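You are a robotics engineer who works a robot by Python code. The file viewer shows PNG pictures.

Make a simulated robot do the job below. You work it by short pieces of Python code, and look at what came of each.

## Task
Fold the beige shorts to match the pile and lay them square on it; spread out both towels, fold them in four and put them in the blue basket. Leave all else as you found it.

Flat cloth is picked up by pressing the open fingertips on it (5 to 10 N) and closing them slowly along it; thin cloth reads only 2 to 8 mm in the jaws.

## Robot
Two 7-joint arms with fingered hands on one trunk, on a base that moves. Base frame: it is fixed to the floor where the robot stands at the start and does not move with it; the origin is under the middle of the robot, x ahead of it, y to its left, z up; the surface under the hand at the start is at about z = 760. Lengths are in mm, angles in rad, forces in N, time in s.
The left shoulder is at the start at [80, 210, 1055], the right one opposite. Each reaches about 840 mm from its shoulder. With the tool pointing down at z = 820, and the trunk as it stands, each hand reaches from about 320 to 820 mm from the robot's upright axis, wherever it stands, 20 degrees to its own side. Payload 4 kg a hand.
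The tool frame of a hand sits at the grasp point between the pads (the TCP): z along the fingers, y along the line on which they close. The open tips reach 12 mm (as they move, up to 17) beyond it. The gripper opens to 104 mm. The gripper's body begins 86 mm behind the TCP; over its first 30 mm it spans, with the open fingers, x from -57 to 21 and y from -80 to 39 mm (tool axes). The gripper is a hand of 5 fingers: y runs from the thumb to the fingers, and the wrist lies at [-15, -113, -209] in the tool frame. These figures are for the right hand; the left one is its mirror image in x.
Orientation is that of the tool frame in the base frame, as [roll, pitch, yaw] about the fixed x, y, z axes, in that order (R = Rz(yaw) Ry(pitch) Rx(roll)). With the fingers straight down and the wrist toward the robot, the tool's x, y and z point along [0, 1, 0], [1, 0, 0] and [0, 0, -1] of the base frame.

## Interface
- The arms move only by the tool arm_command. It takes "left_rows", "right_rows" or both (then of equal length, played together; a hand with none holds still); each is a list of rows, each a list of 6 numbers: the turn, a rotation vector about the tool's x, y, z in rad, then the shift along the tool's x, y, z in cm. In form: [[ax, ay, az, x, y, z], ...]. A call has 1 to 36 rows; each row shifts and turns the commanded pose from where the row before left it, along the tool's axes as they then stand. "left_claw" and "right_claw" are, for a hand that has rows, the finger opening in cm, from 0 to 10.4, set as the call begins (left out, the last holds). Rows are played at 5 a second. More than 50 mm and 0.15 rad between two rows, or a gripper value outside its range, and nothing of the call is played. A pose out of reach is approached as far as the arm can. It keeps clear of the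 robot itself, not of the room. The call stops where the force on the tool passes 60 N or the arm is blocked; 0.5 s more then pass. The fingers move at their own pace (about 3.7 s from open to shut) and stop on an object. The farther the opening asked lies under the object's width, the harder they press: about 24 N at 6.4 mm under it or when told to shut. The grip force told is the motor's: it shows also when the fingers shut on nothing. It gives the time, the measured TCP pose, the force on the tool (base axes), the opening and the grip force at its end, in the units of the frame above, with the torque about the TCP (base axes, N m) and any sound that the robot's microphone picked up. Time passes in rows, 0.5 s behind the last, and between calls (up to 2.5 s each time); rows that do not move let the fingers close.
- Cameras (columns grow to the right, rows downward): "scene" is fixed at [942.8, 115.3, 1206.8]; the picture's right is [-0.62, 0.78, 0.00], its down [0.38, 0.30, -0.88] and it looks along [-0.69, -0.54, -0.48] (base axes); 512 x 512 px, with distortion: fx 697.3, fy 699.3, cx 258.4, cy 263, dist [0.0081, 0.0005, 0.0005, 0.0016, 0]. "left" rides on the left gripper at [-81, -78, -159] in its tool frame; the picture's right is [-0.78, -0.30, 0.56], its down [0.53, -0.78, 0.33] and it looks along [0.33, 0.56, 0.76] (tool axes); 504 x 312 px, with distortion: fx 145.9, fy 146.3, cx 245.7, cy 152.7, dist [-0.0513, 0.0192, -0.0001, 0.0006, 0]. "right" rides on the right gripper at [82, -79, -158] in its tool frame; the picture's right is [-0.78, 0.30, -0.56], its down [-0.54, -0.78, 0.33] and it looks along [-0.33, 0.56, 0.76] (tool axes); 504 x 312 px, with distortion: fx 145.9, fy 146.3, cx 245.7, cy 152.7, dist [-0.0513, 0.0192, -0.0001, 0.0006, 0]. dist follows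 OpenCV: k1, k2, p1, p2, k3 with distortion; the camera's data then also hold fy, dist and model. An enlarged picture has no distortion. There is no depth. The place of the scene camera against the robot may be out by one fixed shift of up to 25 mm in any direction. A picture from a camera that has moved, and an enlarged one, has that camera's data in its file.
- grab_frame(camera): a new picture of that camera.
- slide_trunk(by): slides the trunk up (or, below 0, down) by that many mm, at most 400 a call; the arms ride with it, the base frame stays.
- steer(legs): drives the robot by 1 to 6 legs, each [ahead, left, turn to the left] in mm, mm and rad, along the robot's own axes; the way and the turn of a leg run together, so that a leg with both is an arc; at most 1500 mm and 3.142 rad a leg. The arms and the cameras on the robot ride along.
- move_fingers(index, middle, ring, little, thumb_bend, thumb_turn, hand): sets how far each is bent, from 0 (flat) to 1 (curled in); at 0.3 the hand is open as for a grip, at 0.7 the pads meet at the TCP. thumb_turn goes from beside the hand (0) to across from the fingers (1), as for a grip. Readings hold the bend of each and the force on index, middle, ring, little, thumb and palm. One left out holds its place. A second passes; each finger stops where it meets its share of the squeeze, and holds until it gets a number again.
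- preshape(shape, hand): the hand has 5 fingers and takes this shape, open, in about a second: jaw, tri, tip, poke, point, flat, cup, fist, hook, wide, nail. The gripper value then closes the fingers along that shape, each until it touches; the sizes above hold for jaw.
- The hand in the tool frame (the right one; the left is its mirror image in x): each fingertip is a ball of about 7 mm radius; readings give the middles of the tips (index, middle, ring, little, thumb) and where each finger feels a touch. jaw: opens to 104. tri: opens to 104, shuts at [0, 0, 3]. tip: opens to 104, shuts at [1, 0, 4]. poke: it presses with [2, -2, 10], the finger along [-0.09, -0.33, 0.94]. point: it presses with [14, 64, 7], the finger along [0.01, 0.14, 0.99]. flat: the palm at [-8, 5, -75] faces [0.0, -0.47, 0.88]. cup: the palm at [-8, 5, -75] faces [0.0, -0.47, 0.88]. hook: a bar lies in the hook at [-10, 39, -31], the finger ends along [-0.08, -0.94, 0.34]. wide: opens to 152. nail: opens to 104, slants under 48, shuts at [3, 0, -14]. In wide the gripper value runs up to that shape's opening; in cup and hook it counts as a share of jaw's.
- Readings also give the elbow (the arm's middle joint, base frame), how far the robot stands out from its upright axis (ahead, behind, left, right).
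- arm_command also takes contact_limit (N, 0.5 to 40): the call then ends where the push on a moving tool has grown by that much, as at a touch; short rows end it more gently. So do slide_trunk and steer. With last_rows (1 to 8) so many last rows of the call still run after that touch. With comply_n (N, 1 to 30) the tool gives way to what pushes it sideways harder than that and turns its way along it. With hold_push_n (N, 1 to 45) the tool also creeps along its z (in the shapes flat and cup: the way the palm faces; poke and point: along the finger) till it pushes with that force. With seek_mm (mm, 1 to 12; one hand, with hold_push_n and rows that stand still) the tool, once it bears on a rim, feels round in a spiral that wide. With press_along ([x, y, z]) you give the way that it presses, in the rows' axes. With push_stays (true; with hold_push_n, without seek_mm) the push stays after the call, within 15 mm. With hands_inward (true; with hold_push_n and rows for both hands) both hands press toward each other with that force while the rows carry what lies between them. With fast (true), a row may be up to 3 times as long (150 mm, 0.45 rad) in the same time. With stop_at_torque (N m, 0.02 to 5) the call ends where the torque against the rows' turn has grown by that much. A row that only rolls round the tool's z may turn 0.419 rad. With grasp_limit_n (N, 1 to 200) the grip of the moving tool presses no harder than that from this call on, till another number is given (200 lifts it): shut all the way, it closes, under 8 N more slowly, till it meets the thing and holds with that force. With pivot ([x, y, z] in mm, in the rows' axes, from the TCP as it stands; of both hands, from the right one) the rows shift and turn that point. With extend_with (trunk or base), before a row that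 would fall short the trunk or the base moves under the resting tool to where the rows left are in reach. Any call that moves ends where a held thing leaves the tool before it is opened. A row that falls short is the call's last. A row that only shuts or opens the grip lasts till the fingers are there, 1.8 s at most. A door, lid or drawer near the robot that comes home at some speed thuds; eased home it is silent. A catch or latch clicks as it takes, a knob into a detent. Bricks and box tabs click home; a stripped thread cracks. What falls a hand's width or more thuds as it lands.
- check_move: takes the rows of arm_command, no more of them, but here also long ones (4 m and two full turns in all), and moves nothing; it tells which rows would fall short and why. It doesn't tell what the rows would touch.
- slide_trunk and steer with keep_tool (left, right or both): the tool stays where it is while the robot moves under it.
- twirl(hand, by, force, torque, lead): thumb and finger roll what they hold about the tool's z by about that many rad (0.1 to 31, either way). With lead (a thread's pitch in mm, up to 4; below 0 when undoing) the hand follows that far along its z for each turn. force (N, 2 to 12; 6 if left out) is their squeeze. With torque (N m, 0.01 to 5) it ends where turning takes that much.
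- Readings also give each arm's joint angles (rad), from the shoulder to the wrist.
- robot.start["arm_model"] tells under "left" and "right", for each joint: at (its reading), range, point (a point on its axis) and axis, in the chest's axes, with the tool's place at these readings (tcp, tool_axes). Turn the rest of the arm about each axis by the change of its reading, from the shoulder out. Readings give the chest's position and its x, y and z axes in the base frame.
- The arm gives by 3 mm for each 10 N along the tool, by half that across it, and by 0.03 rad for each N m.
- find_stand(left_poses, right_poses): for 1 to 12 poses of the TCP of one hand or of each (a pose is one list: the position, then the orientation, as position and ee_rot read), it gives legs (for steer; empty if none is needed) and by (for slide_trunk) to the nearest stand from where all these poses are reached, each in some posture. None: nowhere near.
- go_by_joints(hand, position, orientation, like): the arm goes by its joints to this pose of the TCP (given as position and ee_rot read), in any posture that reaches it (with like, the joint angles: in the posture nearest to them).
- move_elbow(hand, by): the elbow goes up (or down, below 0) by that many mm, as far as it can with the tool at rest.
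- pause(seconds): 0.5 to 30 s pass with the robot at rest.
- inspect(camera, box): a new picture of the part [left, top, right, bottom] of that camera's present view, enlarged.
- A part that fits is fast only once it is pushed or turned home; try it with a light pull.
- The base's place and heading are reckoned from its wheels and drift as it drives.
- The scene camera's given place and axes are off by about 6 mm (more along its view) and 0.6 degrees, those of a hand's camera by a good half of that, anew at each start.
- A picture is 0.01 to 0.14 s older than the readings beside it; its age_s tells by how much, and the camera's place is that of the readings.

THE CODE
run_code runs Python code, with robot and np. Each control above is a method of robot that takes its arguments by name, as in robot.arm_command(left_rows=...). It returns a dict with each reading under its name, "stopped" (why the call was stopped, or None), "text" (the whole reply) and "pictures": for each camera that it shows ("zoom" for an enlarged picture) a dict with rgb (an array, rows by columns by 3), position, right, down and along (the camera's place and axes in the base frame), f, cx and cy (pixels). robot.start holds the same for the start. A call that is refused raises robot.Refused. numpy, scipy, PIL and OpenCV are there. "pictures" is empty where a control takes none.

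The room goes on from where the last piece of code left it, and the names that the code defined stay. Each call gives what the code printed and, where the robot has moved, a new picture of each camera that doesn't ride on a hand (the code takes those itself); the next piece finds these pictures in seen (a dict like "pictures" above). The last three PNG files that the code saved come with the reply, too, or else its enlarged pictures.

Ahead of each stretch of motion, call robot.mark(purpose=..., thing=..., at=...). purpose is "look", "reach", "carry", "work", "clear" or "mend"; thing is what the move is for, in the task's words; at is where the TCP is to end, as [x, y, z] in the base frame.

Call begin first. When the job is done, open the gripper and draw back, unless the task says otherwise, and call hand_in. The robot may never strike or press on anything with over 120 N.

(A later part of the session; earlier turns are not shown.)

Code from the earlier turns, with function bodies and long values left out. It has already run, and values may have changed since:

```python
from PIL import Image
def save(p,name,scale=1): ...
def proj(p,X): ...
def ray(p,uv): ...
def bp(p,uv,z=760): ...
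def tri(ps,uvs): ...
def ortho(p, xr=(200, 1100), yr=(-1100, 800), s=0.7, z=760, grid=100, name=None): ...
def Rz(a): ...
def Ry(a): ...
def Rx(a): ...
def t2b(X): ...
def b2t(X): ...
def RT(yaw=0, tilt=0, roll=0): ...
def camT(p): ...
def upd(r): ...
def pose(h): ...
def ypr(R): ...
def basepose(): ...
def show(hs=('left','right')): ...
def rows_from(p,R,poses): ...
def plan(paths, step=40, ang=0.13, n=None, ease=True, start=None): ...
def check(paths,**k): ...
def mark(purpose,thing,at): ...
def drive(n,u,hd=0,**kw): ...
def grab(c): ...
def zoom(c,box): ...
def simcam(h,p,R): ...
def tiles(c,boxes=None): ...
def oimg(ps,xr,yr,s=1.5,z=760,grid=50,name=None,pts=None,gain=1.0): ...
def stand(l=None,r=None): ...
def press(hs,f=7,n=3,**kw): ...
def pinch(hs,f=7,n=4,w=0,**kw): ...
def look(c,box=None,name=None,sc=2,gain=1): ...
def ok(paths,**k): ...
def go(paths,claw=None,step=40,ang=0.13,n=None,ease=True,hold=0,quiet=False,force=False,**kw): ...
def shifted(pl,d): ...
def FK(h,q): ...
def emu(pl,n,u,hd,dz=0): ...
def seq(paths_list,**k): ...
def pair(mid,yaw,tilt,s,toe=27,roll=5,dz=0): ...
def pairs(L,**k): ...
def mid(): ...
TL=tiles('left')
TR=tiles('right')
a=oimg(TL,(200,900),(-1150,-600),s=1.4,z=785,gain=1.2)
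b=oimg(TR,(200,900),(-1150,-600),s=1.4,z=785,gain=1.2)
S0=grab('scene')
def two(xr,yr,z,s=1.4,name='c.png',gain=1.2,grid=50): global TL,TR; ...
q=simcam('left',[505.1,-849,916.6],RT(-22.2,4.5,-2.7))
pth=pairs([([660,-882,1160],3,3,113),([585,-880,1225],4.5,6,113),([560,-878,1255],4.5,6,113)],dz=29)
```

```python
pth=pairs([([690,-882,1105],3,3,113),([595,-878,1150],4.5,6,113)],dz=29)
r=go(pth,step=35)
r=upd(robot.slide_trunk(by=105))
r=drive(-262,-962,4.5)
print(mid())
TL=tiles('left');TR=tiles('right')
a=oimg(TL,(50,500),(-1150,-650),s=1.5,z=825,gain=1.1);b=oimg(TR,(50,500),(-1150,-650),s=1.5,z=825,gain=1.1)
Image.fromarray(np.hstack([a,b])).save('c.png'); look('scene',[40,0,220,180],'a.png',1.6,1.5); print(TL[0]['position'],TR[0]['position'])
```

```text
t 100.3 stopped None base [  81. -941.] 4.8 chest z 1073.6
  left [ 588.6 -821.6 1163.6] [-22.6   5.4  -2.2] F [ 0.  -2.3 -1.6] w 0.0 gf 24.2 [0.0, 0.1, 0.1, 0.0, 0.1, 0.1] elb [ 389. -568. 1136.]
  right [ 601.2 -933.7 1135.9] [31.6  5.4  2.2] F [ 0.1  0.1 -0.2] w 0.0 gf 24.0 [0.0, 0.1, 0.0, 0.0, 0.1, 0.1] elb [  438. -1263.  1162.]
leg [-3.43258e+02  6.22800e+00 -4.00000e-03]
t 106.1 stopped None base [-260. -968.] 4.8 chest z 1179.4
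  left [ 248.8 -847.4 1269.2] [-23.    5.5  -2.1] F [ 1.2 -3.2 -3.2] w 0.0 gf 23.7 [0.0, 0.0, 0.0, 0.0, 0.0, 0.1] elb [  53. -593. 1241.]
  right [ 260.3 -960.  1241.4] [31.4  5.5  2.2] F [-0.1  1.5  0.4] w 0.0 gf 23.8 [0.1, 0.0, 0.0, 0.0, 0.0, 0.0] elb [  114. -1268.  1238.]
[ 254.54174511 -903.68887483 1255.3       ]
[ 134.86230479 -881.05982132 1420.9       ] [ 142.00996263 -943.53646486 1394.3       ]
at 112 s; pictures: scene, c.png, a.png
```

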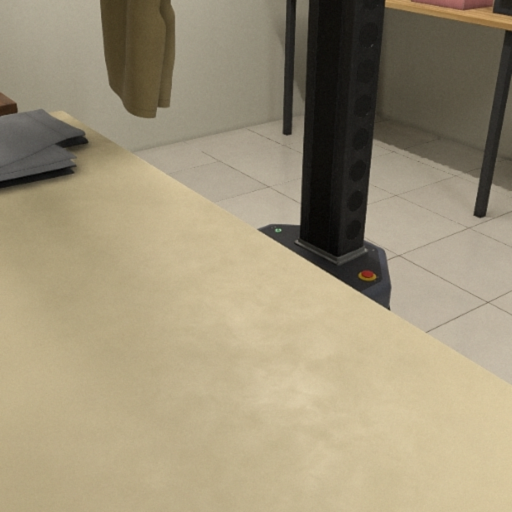

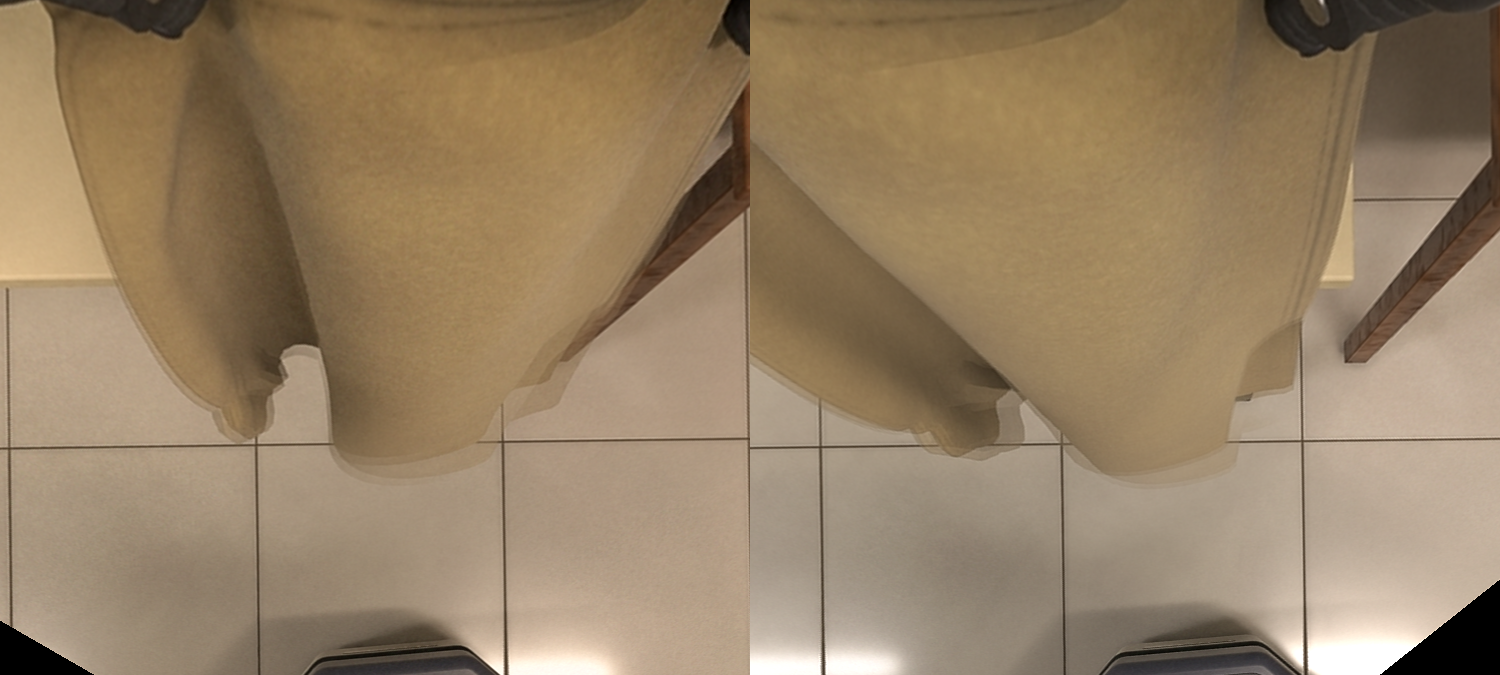

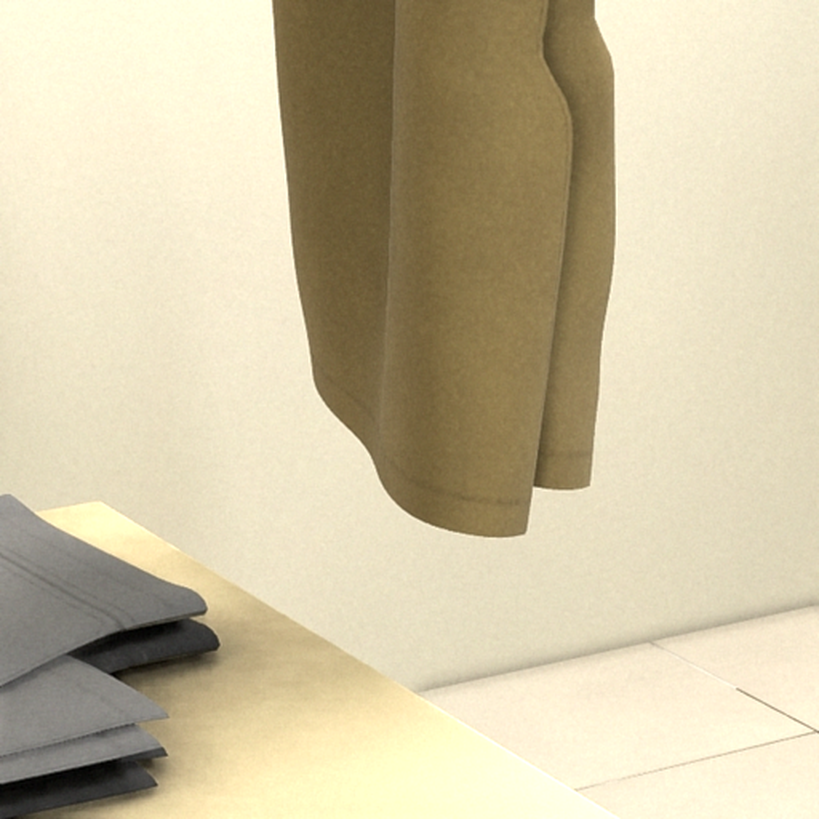

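```python
mark('carry','beige shorts',[515,-962,900])
r=upd(robot.slide_trunk(by=-105))
pth=pairs([([254.5,-903.5,912],5.5,6,113)],dz=26)
r=go(pth,step=35)
r=drive(-3,-968,4.8)
print(mid())
two((250,750),(-1150,-650),772,s=1.5)
look('scene',[0,0,240,240],'a.png',1.6,1.4); save(TL[0],'b.png',2)
```

```text
t 116.2 stopped None base [-260. -968.] 4.8 chest z 1073.7
  left [ 247.9 -847.4  924.1] [-21.4   5.3  -2.1] F [ 0.9 -3.2 -3.3] w 0.0 gf 24.5 [0.0, 0.0, 0.0, 0.1, 0.0, 0.0] elb [   5. -555.  964.]
  right [ 261.7 -959.8  898. ] [32.6  5.3  2.3] F [-1.   1.8 -0.9] w 0.0 gf 24.1 [0.0, 0.1, 0.1, 0.0, 0.0, 0.0] elb [   80. -1314.   974.]
leg [ 2.56153e+02 -2.16630e+01  1.00000e-03]
t 118.5 stopped None base [  -2. -966.] 4.7 chest z 1073.8
  left [ 506.1 -847.3  925.6] [-21.3   5.4  -2.1] F [ 0.7 -1.7  0. ] w 0.0 gf 24.3 [0.0, 0.0, 0.1, 0.0, 0.0, 0.0] elb [ 265. -555.  964.]
  right [ 520.4 -960.4  899.5] [32.6  5.5  2.3] F [-0.9  2.4  0.4] w 0.0 gf 23.5 [0.0, 0.1, 0.1, 0.1, 0.1, 0.0] elb [  341. -1315.   974.]
[ 513.24393212 -903.84197659  912.55      ]
at 125 s; pictures: scene, c.png, a.png, b.png
```

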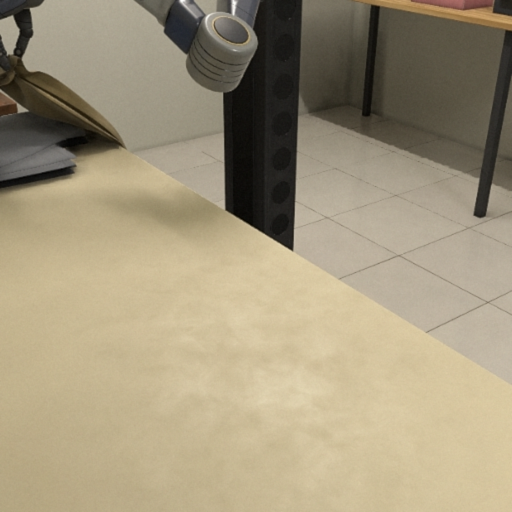

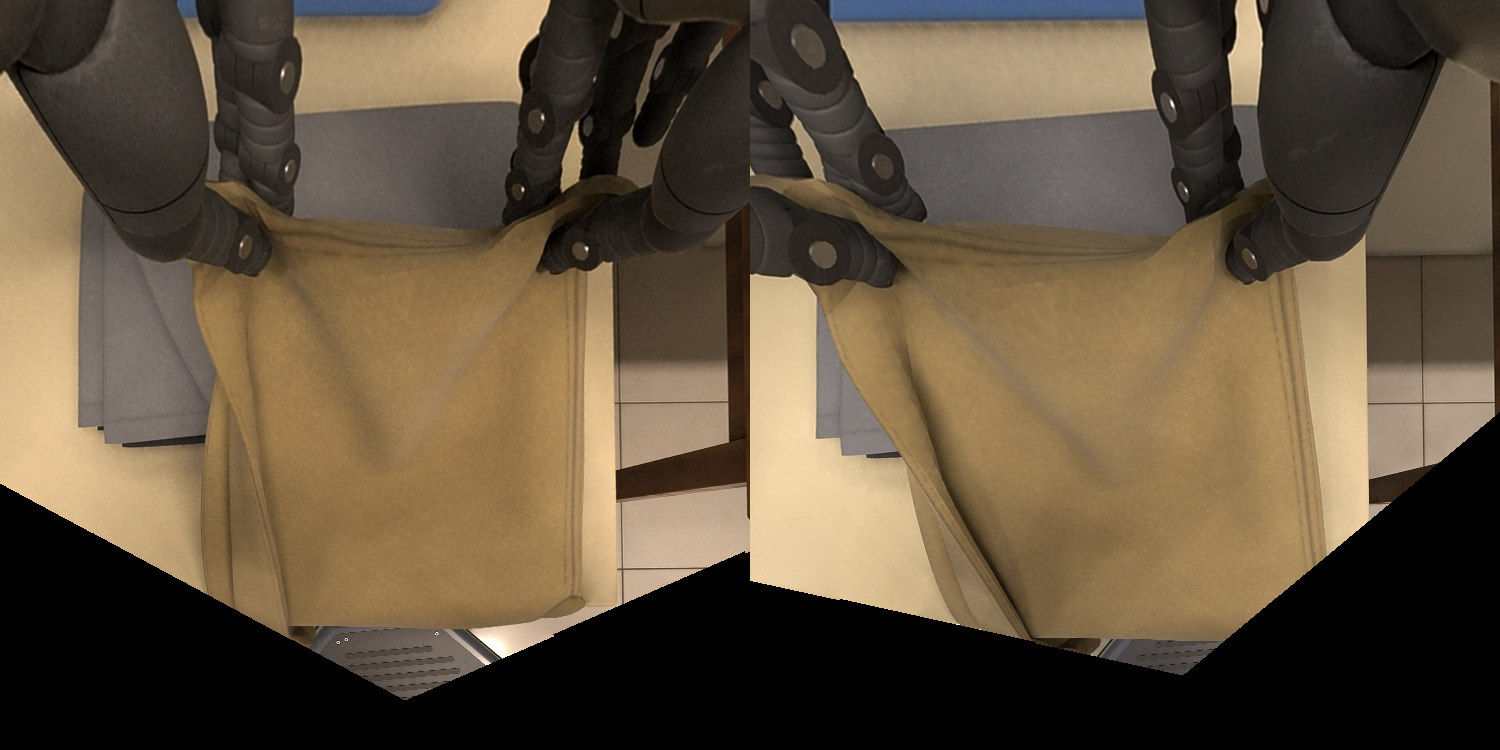

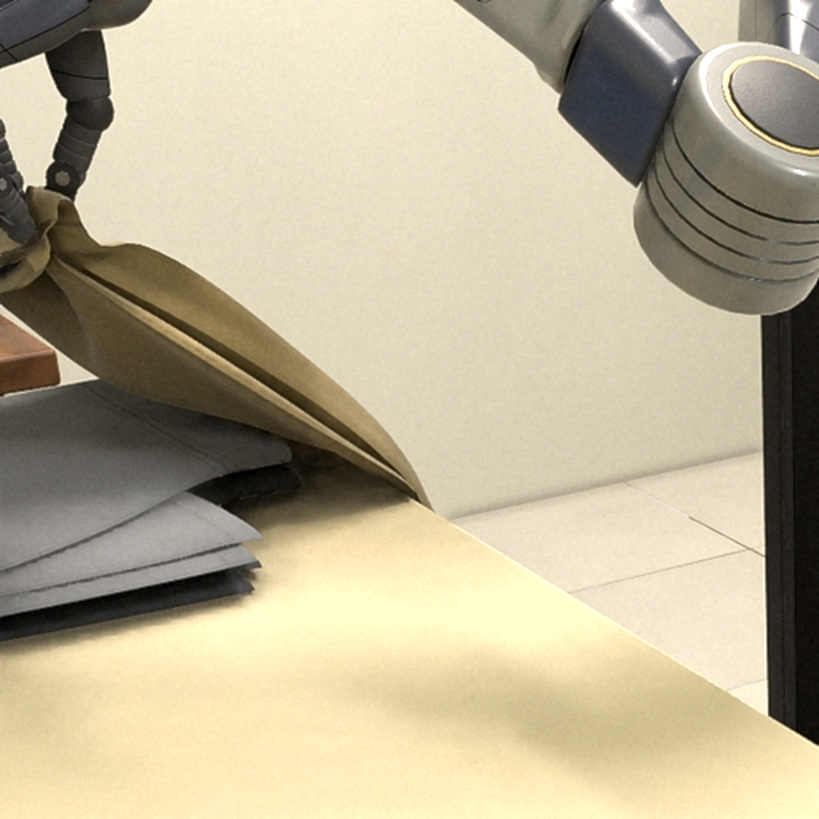

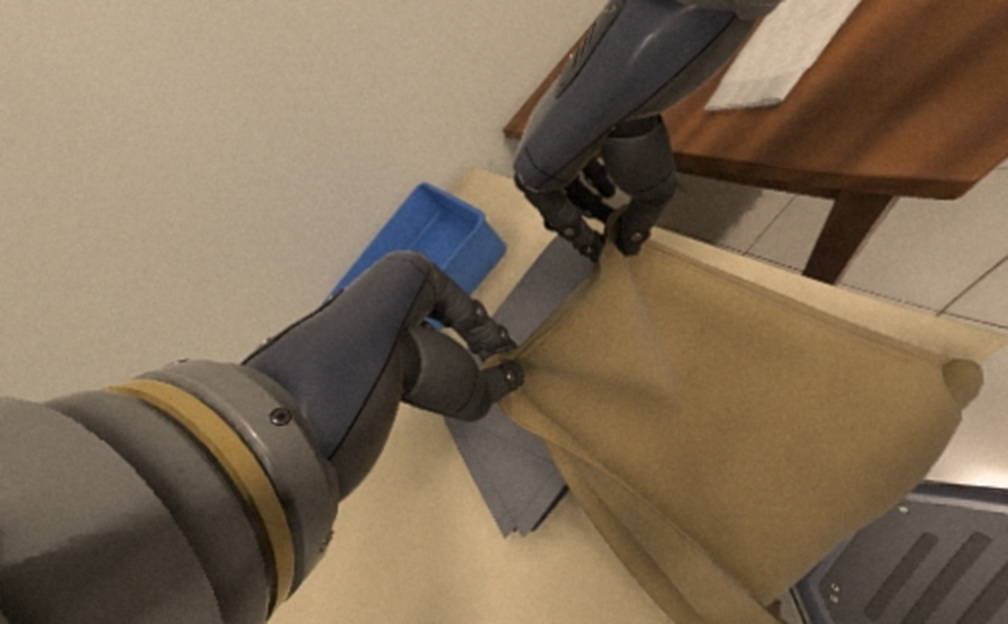

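```python
mark('mend','beige shorts',[262,-928,925])
pth=pairs([([505,-903,925],6.5,6,116)],dz=4)
r=go(pth,step=20)
r=drive(-258,-935,4.8)
print(mid())
r=upd(robot.pause(seconds=1.5))
TL=tiles('left',[[168,104,336,208],[224,140,392,244],[224,70,392,174]]);TR=tiles('right',[[112,104,280,208],[112,140,280,244],[56,104,224,208]])
a=oimg(TL,(50,500),(-1120,-620),s=1.5,z=500,gain=1.3);b=oimg(TR,(50,500),(-1120,-620),s=1.5,z=500,gain=1.3)
Image.fromarray(np.hstack([a,b])).save('c.png'); look('scene',[60,20,260,220],'a.png',1.6,1.5); print(TL[0]['position'],TR[0]['position'])
```

```text
t 125.8 stopped None base [  -2. -966.] 4.7 chest z 1073.8
  left [ 500.5 -844.8  926.2] [-20.8   5.2  -2.2] F [ 1.7 -0.9  0.3] w 0.0 gf 24.0 [0.0, 0.1, 0.0, 0.0, 0.0, 0.0] elb [ 262. -553.  964.]
  right [ 513.2 -960.4  921.9] [33.5  5.2  2.4] F [-1.1  1.7 -0.6] w 0.0 gf 24.5 [0.1, 0.1, 0.1, 0.0, 0.0, 0.0] elb [  346. -1313.   985.]
leg [-2.52422e+02  5.16580e+01  2.00000e-03]
t 128.2 stopped None base [-255. -934.] 4.7 chest z 1073.8
  left [ 242.  -813.5  926.7] [-20.8   5.3  -2.1] F [ 1.7 -0.1 -0.8] w 0.0 gf 24.1 [0.0, 0.0, 0.0, 0.0, 0.1, 0.0] elb [   4. -522.  964.]
  right [ 254.8 -929.   922.3] [33.5  5.3  2.4] F [-0.6 -1.  -1.7] w 0.0 gf 23.9 [0.0, 0.1, 0.0, 0.0, 0.1, 0.0] elb [   89. -1282.   985.]
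[ 248.35177996 -871.25961595  924.5       ]
[ 128.79848019 -851.50224985 1079.2       ] [ 135.80001769 -917.54941839 1075.3       ]
at 132 s; pictures: scene, c.png, a.png
```

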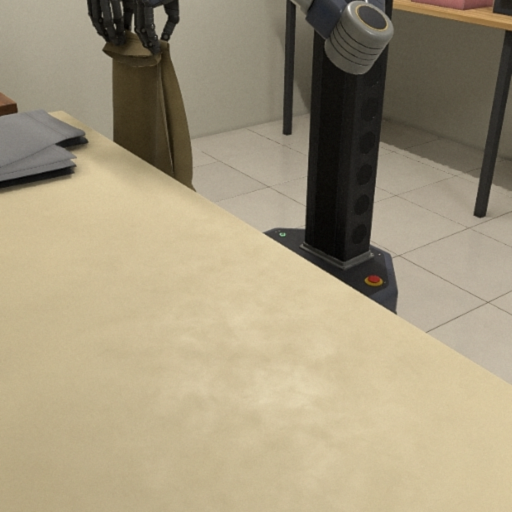

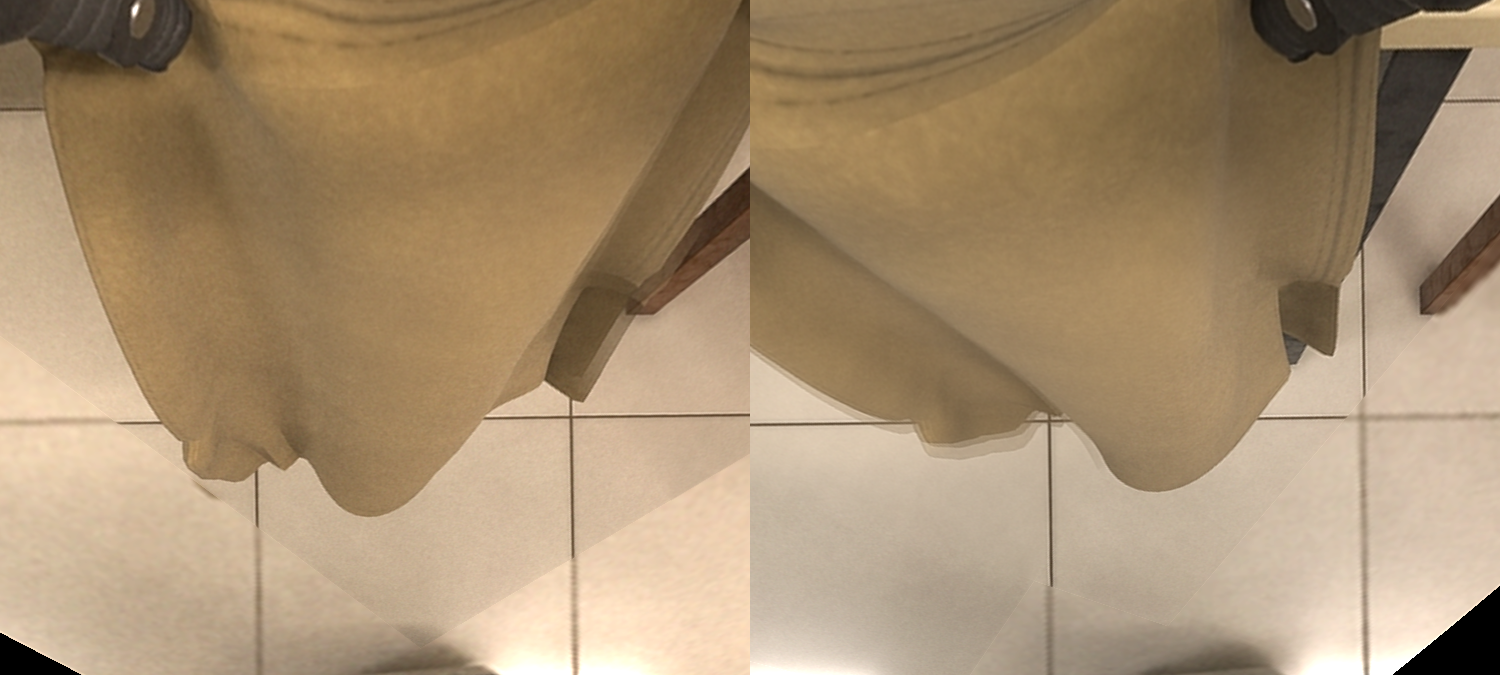

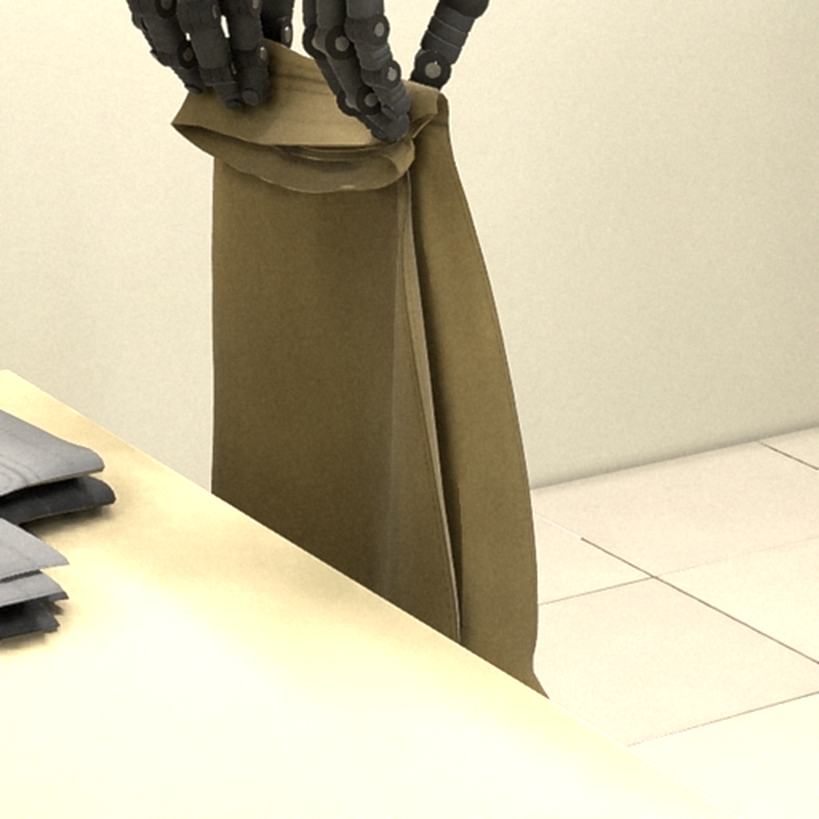

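```python
mark('carry','beige shorts',[515,-926,922])
r=drive(3,-930,4.8)
print(mid())
two((250,750),(-1150,-650),772,s=1.5)
look('scene',[0,0,240,240],'a.png',1.6,1.4); save(TL[0],'b.png',2)
```

```text
leg [ 2.57578e+02 -1.78110e+01  2.00000e-03]
t 134.6 stopped None base [   4. -929.] 5.1 chest z 1073.7
  left [ 501.9 -806.8  925.9] [-20.6   5.2  -2.2] F [ 1.4 -0.4  0. ] w 0.0 gf 23.8 [0.0, 0.0, 0.1, 0.0, 0.1, 0.0] elb [ 263. -515.  964.]
  right [ 515.  -922.5  921.4] [33.6  5.1  2.5] F [-0.4  1.   0.2] w 0.0 gf 24.3 [0.1, 0.0, 0.0, 0.1, 0.0, 0.0] elb [  348. -1275.   985.]
[ 508.43590938 -864.64254525  923.65      ]
at 139 s; pictures: scene, c.png, a.png, b.png
```

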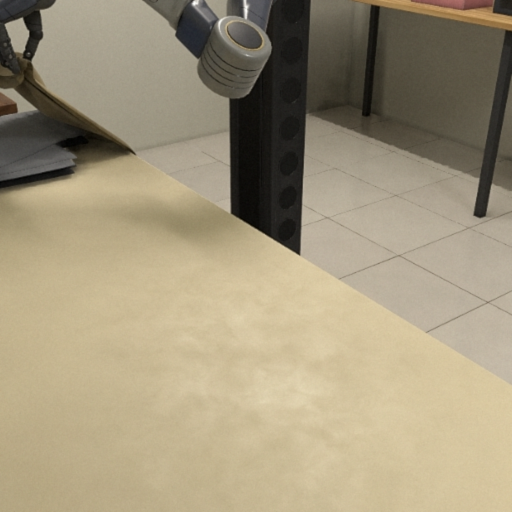

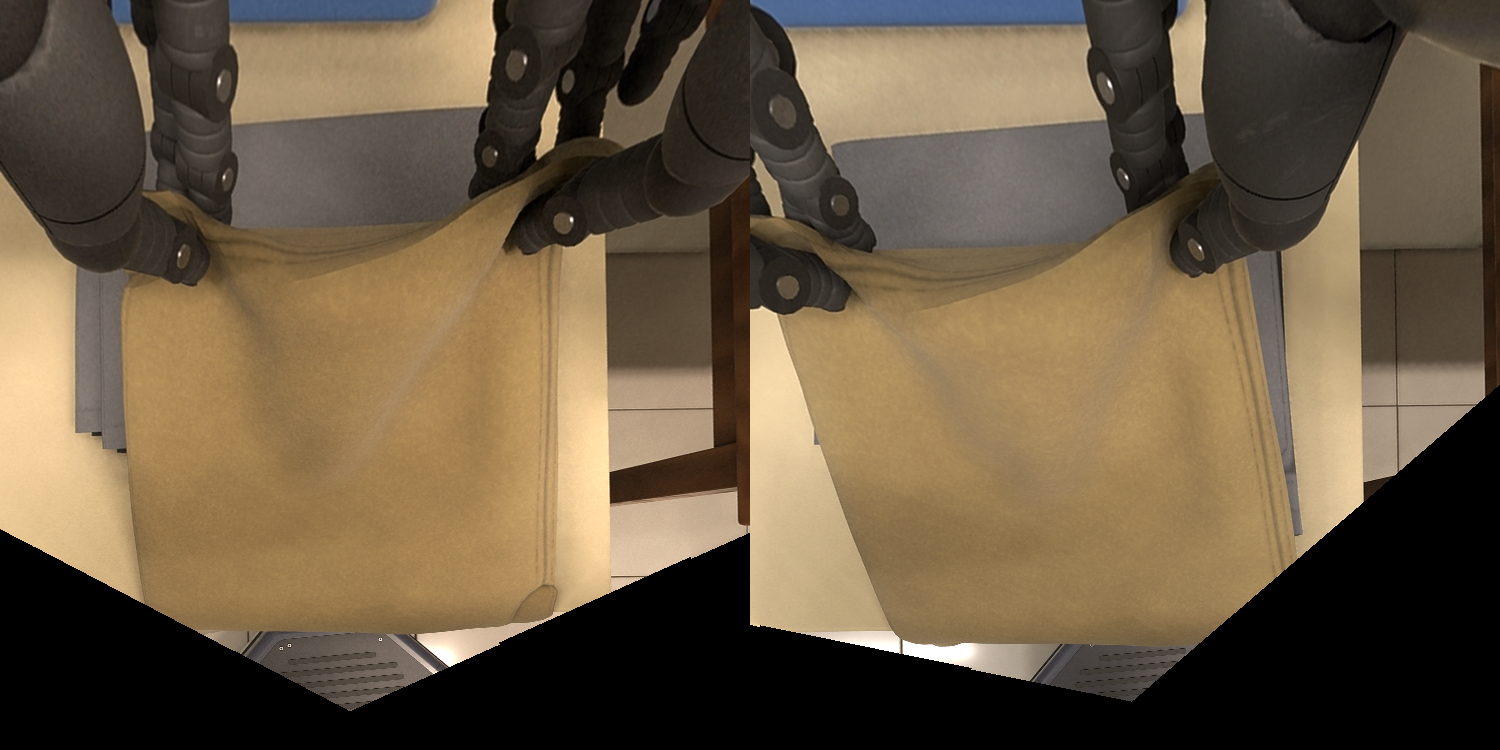

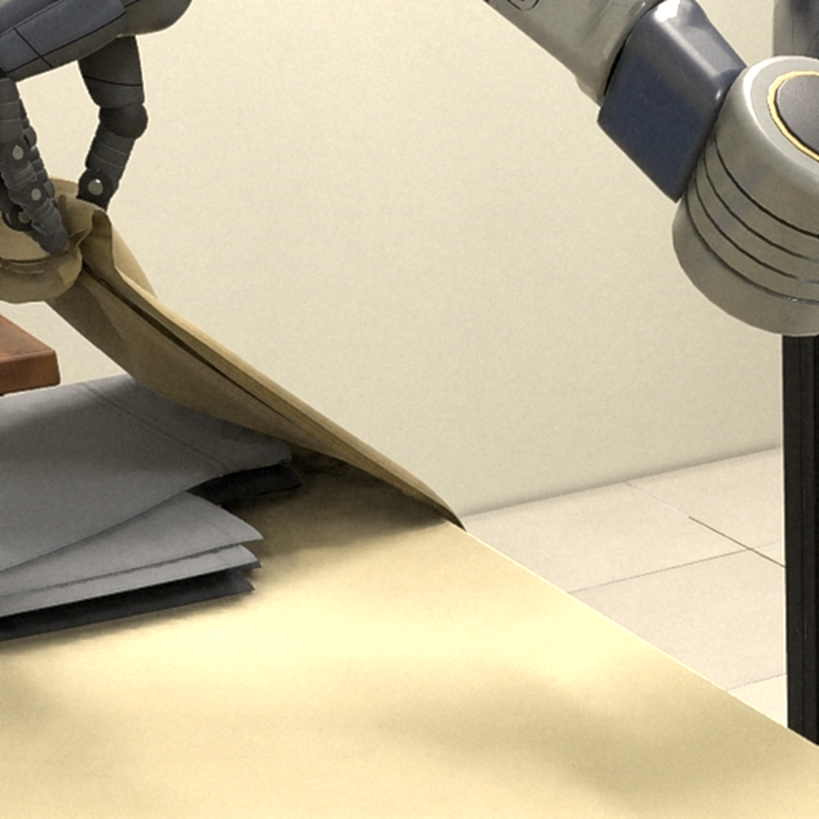

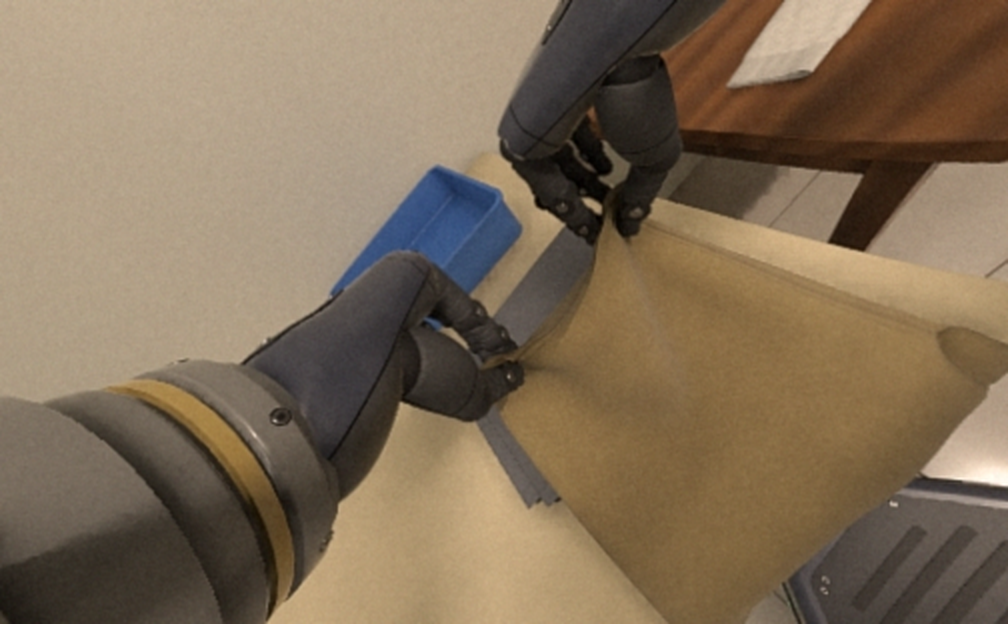

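```python
mark('carry','beige shorts',[688,-942,1000])
W=[pair([550,-888,930],-1,6,115,dz=16),pair([615,-890,955],-1,4,114,dz=22),pair([685,-885,1010],0,-2,113,dz=26)]
pth={h:[w[h] for w in W] for h in ('left','right')}
r=go(pth,step=18)
two((280,830),(-1100,-600),792,s=1.5)
look('scene',[0,40,170,210],'a.png',1.6,1.4); save(TL[0],'b.png',2)
```

```text
t 141.8 stopped None base [   4. -929.] 5.1 chest z 1073.9
  left [ 684.4 -829.1 1023.7] [-27.1  -1.6  -5.8] F [ 0.3 -1.3 -1.6] w 0.0 gf 24.1 [0.1, 0.1, 0.0, 0.1, 0.0, 0.0] elb [ 356. -643. 1096.]
  right [ 684.  -941.1  997.8] [27.1 -1.4  5.8] F [-1.6  0.9 -0.4] w 0.0 gf 24.1 [0.1, 0.0, 0.1, 0.0, 0.0, 0.1] elb [  394. -1194.  1072.]
at 142 s; pictures: scene, c.png, a.png, b.png
```

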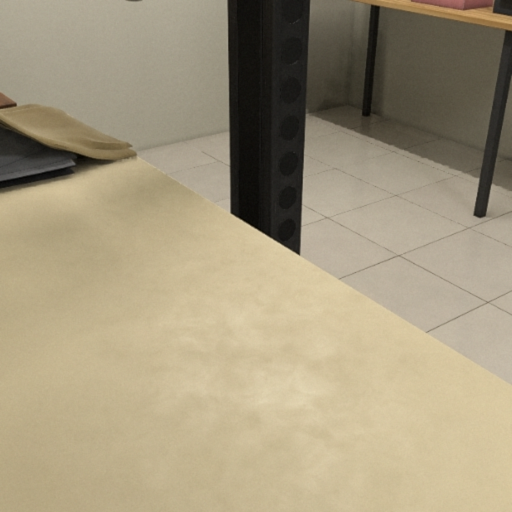

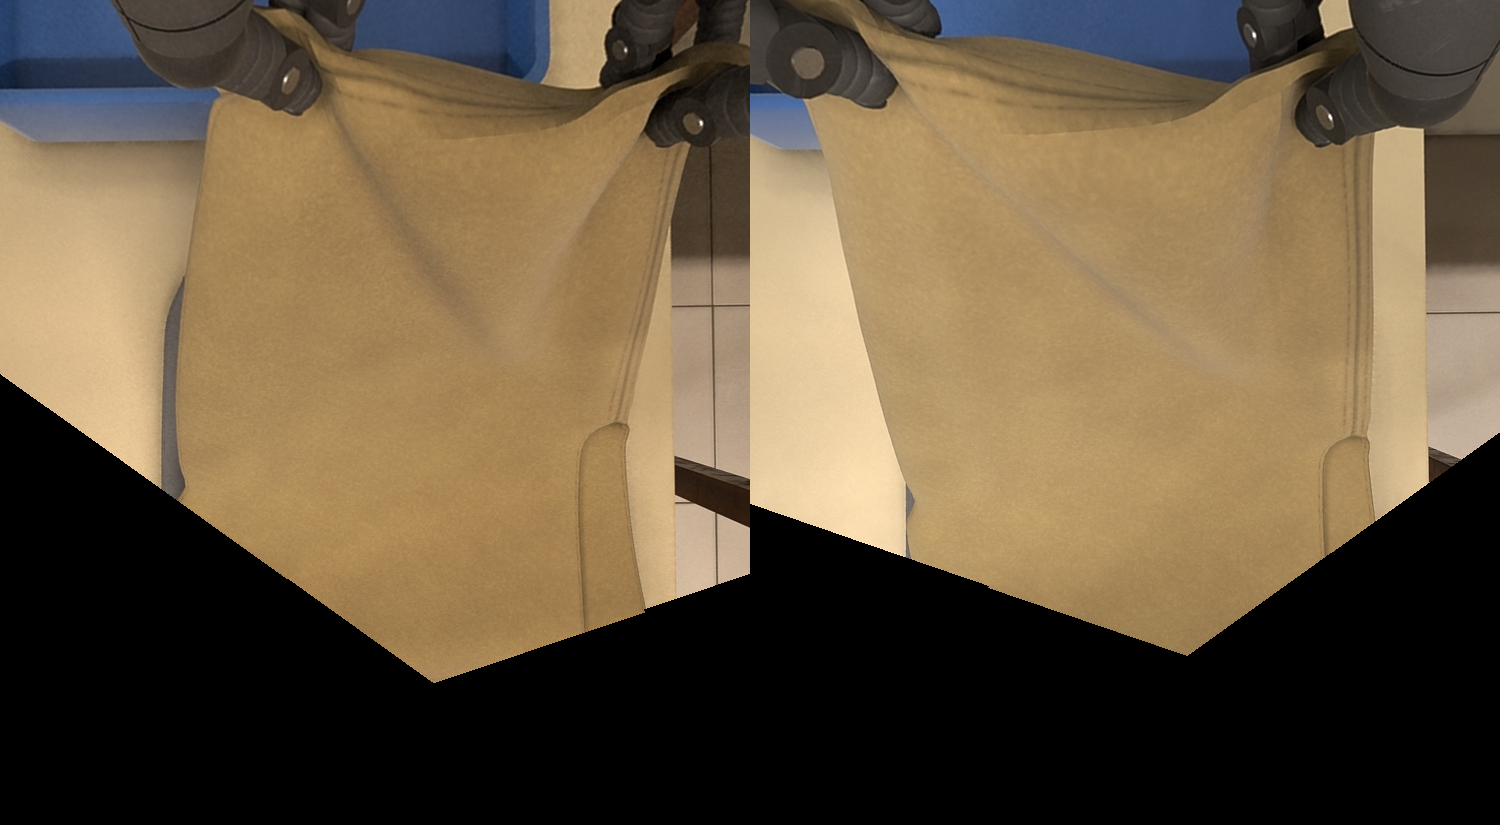

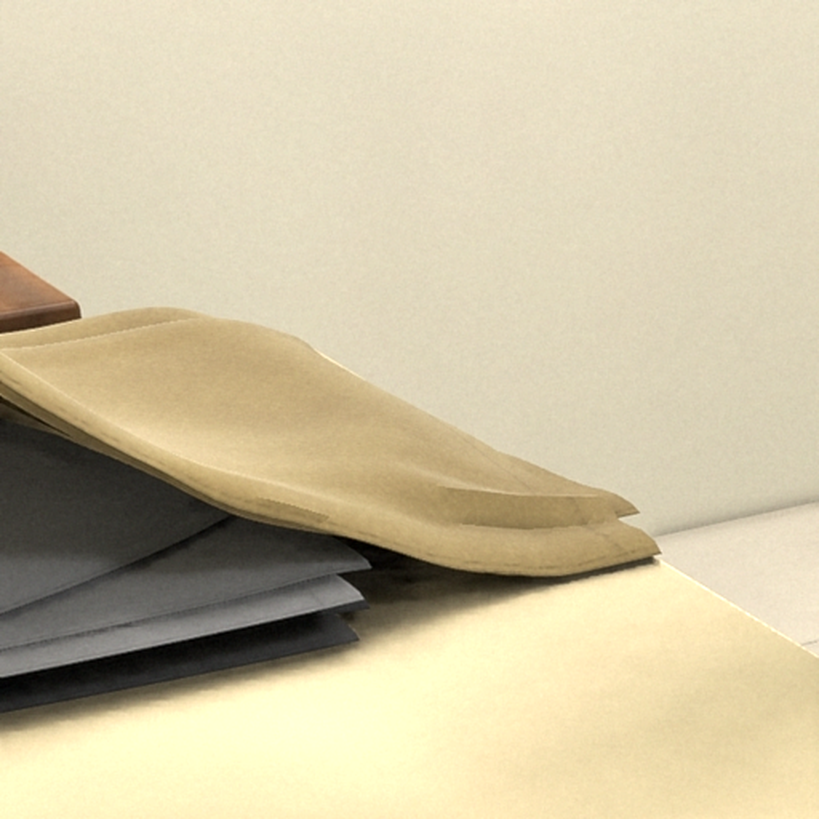

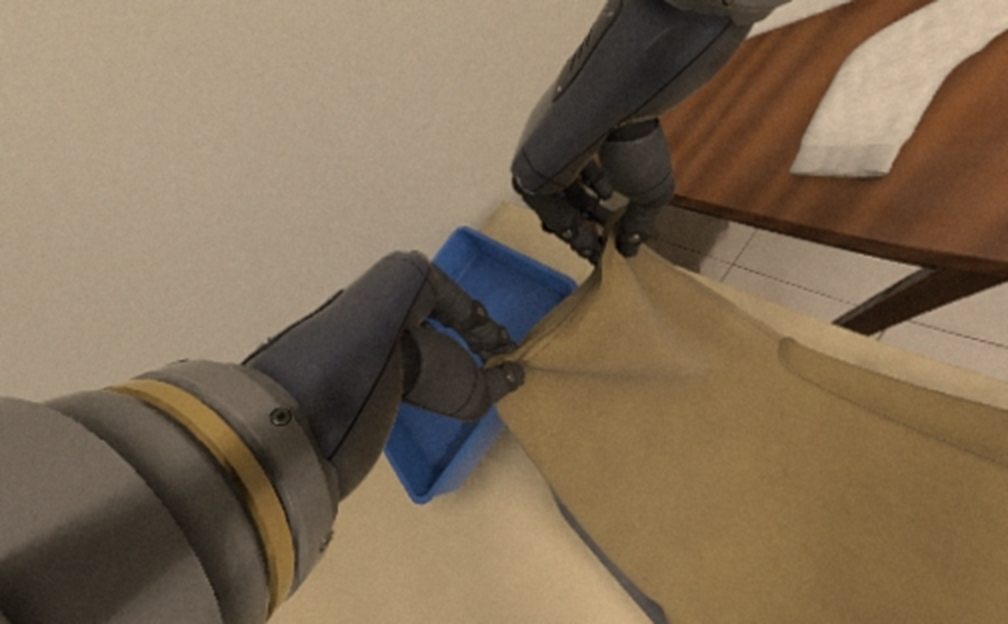

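```python
mark('carry','beige shorts',[758,-950,1026])
r=go(pairs([([692,-893,1038],-4,-3,113)],dz=27),step=15)
p0,_=basepose()
r=drive(p0[0]+68,p0[1]-1,5.0)
print(mid())
two((380,830),(-1100,-600),795,s=1.5)
look('scene',[0,60,140,200],'a.png',1.6,1.4); save(TL[0],'b.png',2)
```

```text
t 143.6 stopped None base [   4. -929.] 5.1 chest z 1073.9
  left [ 699.  -837.1 1051.6] [-30.8  -2.8  -6.4] F [-0.5 -2.6 -1.5] w 0.0 gf 24.2 [0.1, 0.1, 0.1, 0.1, 0.0, 0.0] elb [ 357. -695. 1142.]
  right [ 687.6 -949.8 1025.3] [23.  -2.8  6.5] F [-1.4  1.1  0.2] w 0.0 gf 24.1 [0.0, 0.0, 0.0, 0.0, 0.0, 0.0] elb [  395. -1186.  1092.]
leg [ 6.7648e+01 -6.9810e+00 -2.0000e-03]
t 145.4 stopped None base [  69. -930.] 5.0 chest z 1073.9
  left [ 765.5 -840.1 1052. ] [-30.9  -2.7  -6.3] F [ 0.6 -2.2 -1.3] w 0.0 gf 23.6 [0.1, 0.0, 0.0, 0.0, 0.0, 0.0] elb [ 424. -696. 1141.]
  right [ 753.8 -952.7 1024.8] [22.9 -2.7  6.5] F [ 0.1  1.9 -0.6] w 0.0 gf 24.1 [0.0, 0.0, 0.0, 0.0, 0.0, 0.1] elb [  460. -1189.  1092.]
[ 759.65863165 -896.41763473 1038.4       ]
at 146 s; pictures: scene, c.png, a.png, b.png
```

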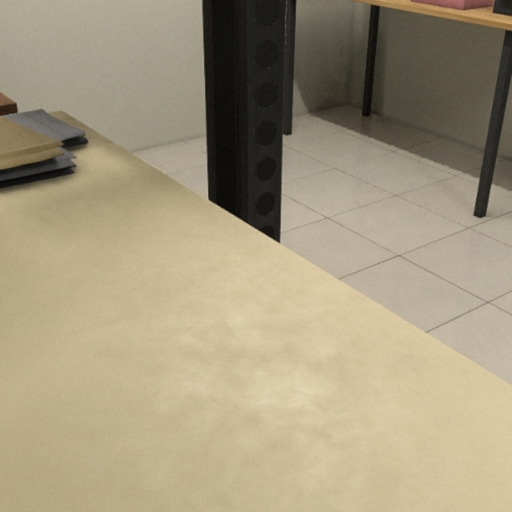

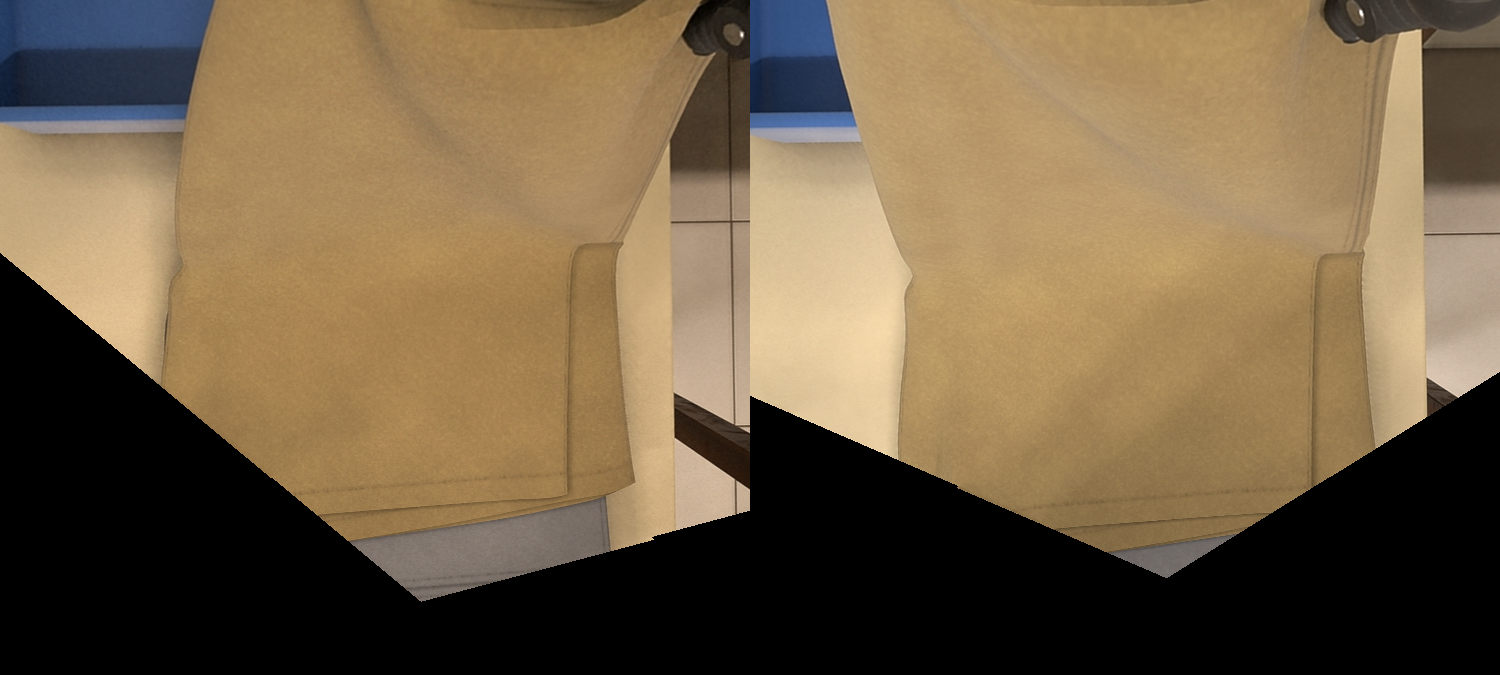

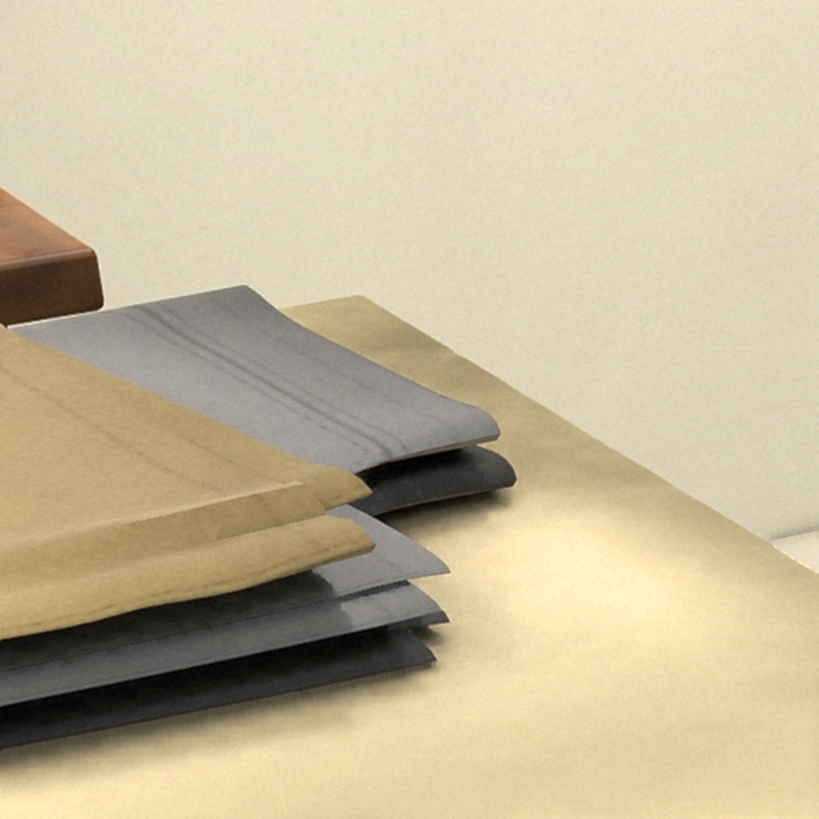

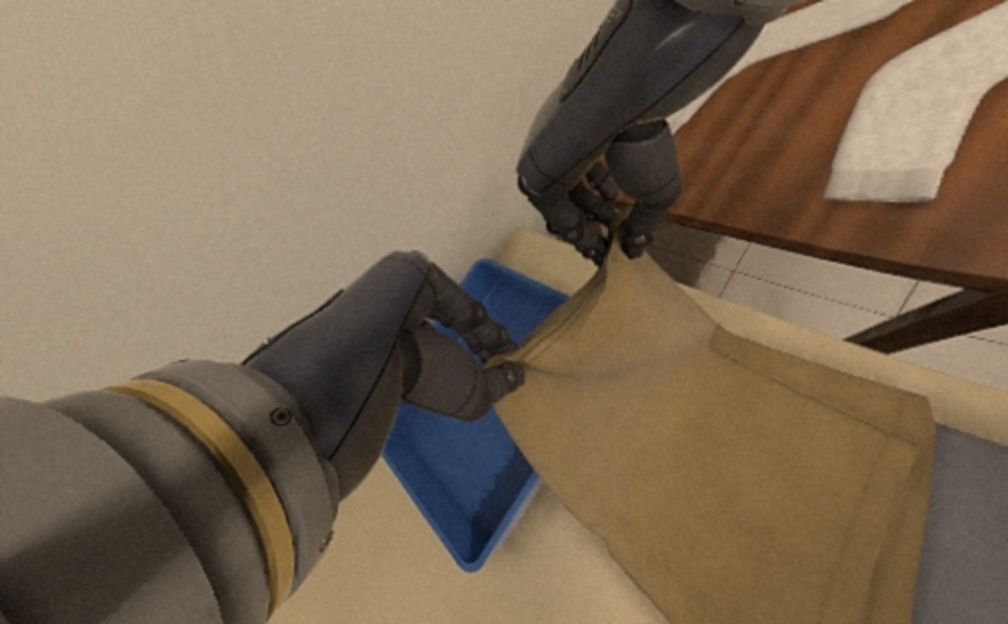

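```python
mark('work','beige shorts',[480,-960,835])
r=go(pairs([([745,-890,1000],1,0,114),([718,-884,950],5,5,114)],dz=19),step=20)
p0,_=basepose()
r=drive(p0[0]-128,p0[1]-10,5.0)
print(mid())
W=[pair([535,-899,890],11,18,115,dz=9),pair([485,-902,845],13,26,115,dz=3)]
pth={h:[w[h] for w in W] for h in ('left','right')}
r=go(pth,step=18)
two((330,780),(-1100,-600),805,s=1.5)
look('scene',[0,30,170,200],'a.png',1.6,1.4); save(TR[0],'b.png',2)
```

```text
t 147.9 stopped None base [  69. -930.] 5.0 chest z 1073.6
  left [ 711.2 -826.9  959. ] [-22.3   4.4  -2.7] F [ 0.3 -0.6 -0.8] w 0.0 gf 24.1 [0.0, 0.0, 0.1, 0.0, 0.0, 0.1] elb [ 396. -581. 1019.]
  right [ 723.3 -940.   939.9] [31.9  4.2  3. ] F [-0.2 -0.1  0.4] w 0.0 gf 23.8 [0.0, 0.0, 0.0, 0.0, 0.0, 0.1] elb [  443. -1233.  1013.]
leg [-128.385    1.177    0.   ]
t 149.8 stopped None base [ -57. -938.] 4.5 chest z 1073.6
  left [ 583.6 -837.2  958.7] [-22.4   4.4  -2.7] F [-0.6  0.3 -0.4] w 0.0 gf 23.7 [0.0, 0.1, 0.1, 0.0, 0.0, 0.1] elb [ 269. -592. 1019.]
  right [ 596.  -951.   940.1] [31.8  4.3  2.6] F [-1.6 -0.   0.1] w 0.0 gf 23.9 [0.0, 0.1, 0.1, 0.1, 0.0, 0.0] elb [  315. -1243.  1013.]
[ 589.79593759 -894.11814208  949.4       ]
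t 152.5 stopped None base [ -57. -938.] 4.5 chest z 1072.9
  left [ 471.1 -846.4  846.6] [-16.5  22.6   7.4] F [ 0.4 -0.2  0.1] w 0.0 gf 24.1 [0.0, 0.0, 0.0, 0.0, 0.0, 0.0] elb [ 168. -553.  887.]
  right [ 498.2 -957.7  843.6] [42.4 22.9 -7.3] F [ 1.3  1.  -0.9] w 0.0 gf 23.5 [0.0, 0.1, 0.0, 0.0, 0.0, 0.1] elb [  196. -1304.   876.]
at 153 s; pictures: scene, c.png, a.png, b.png
```

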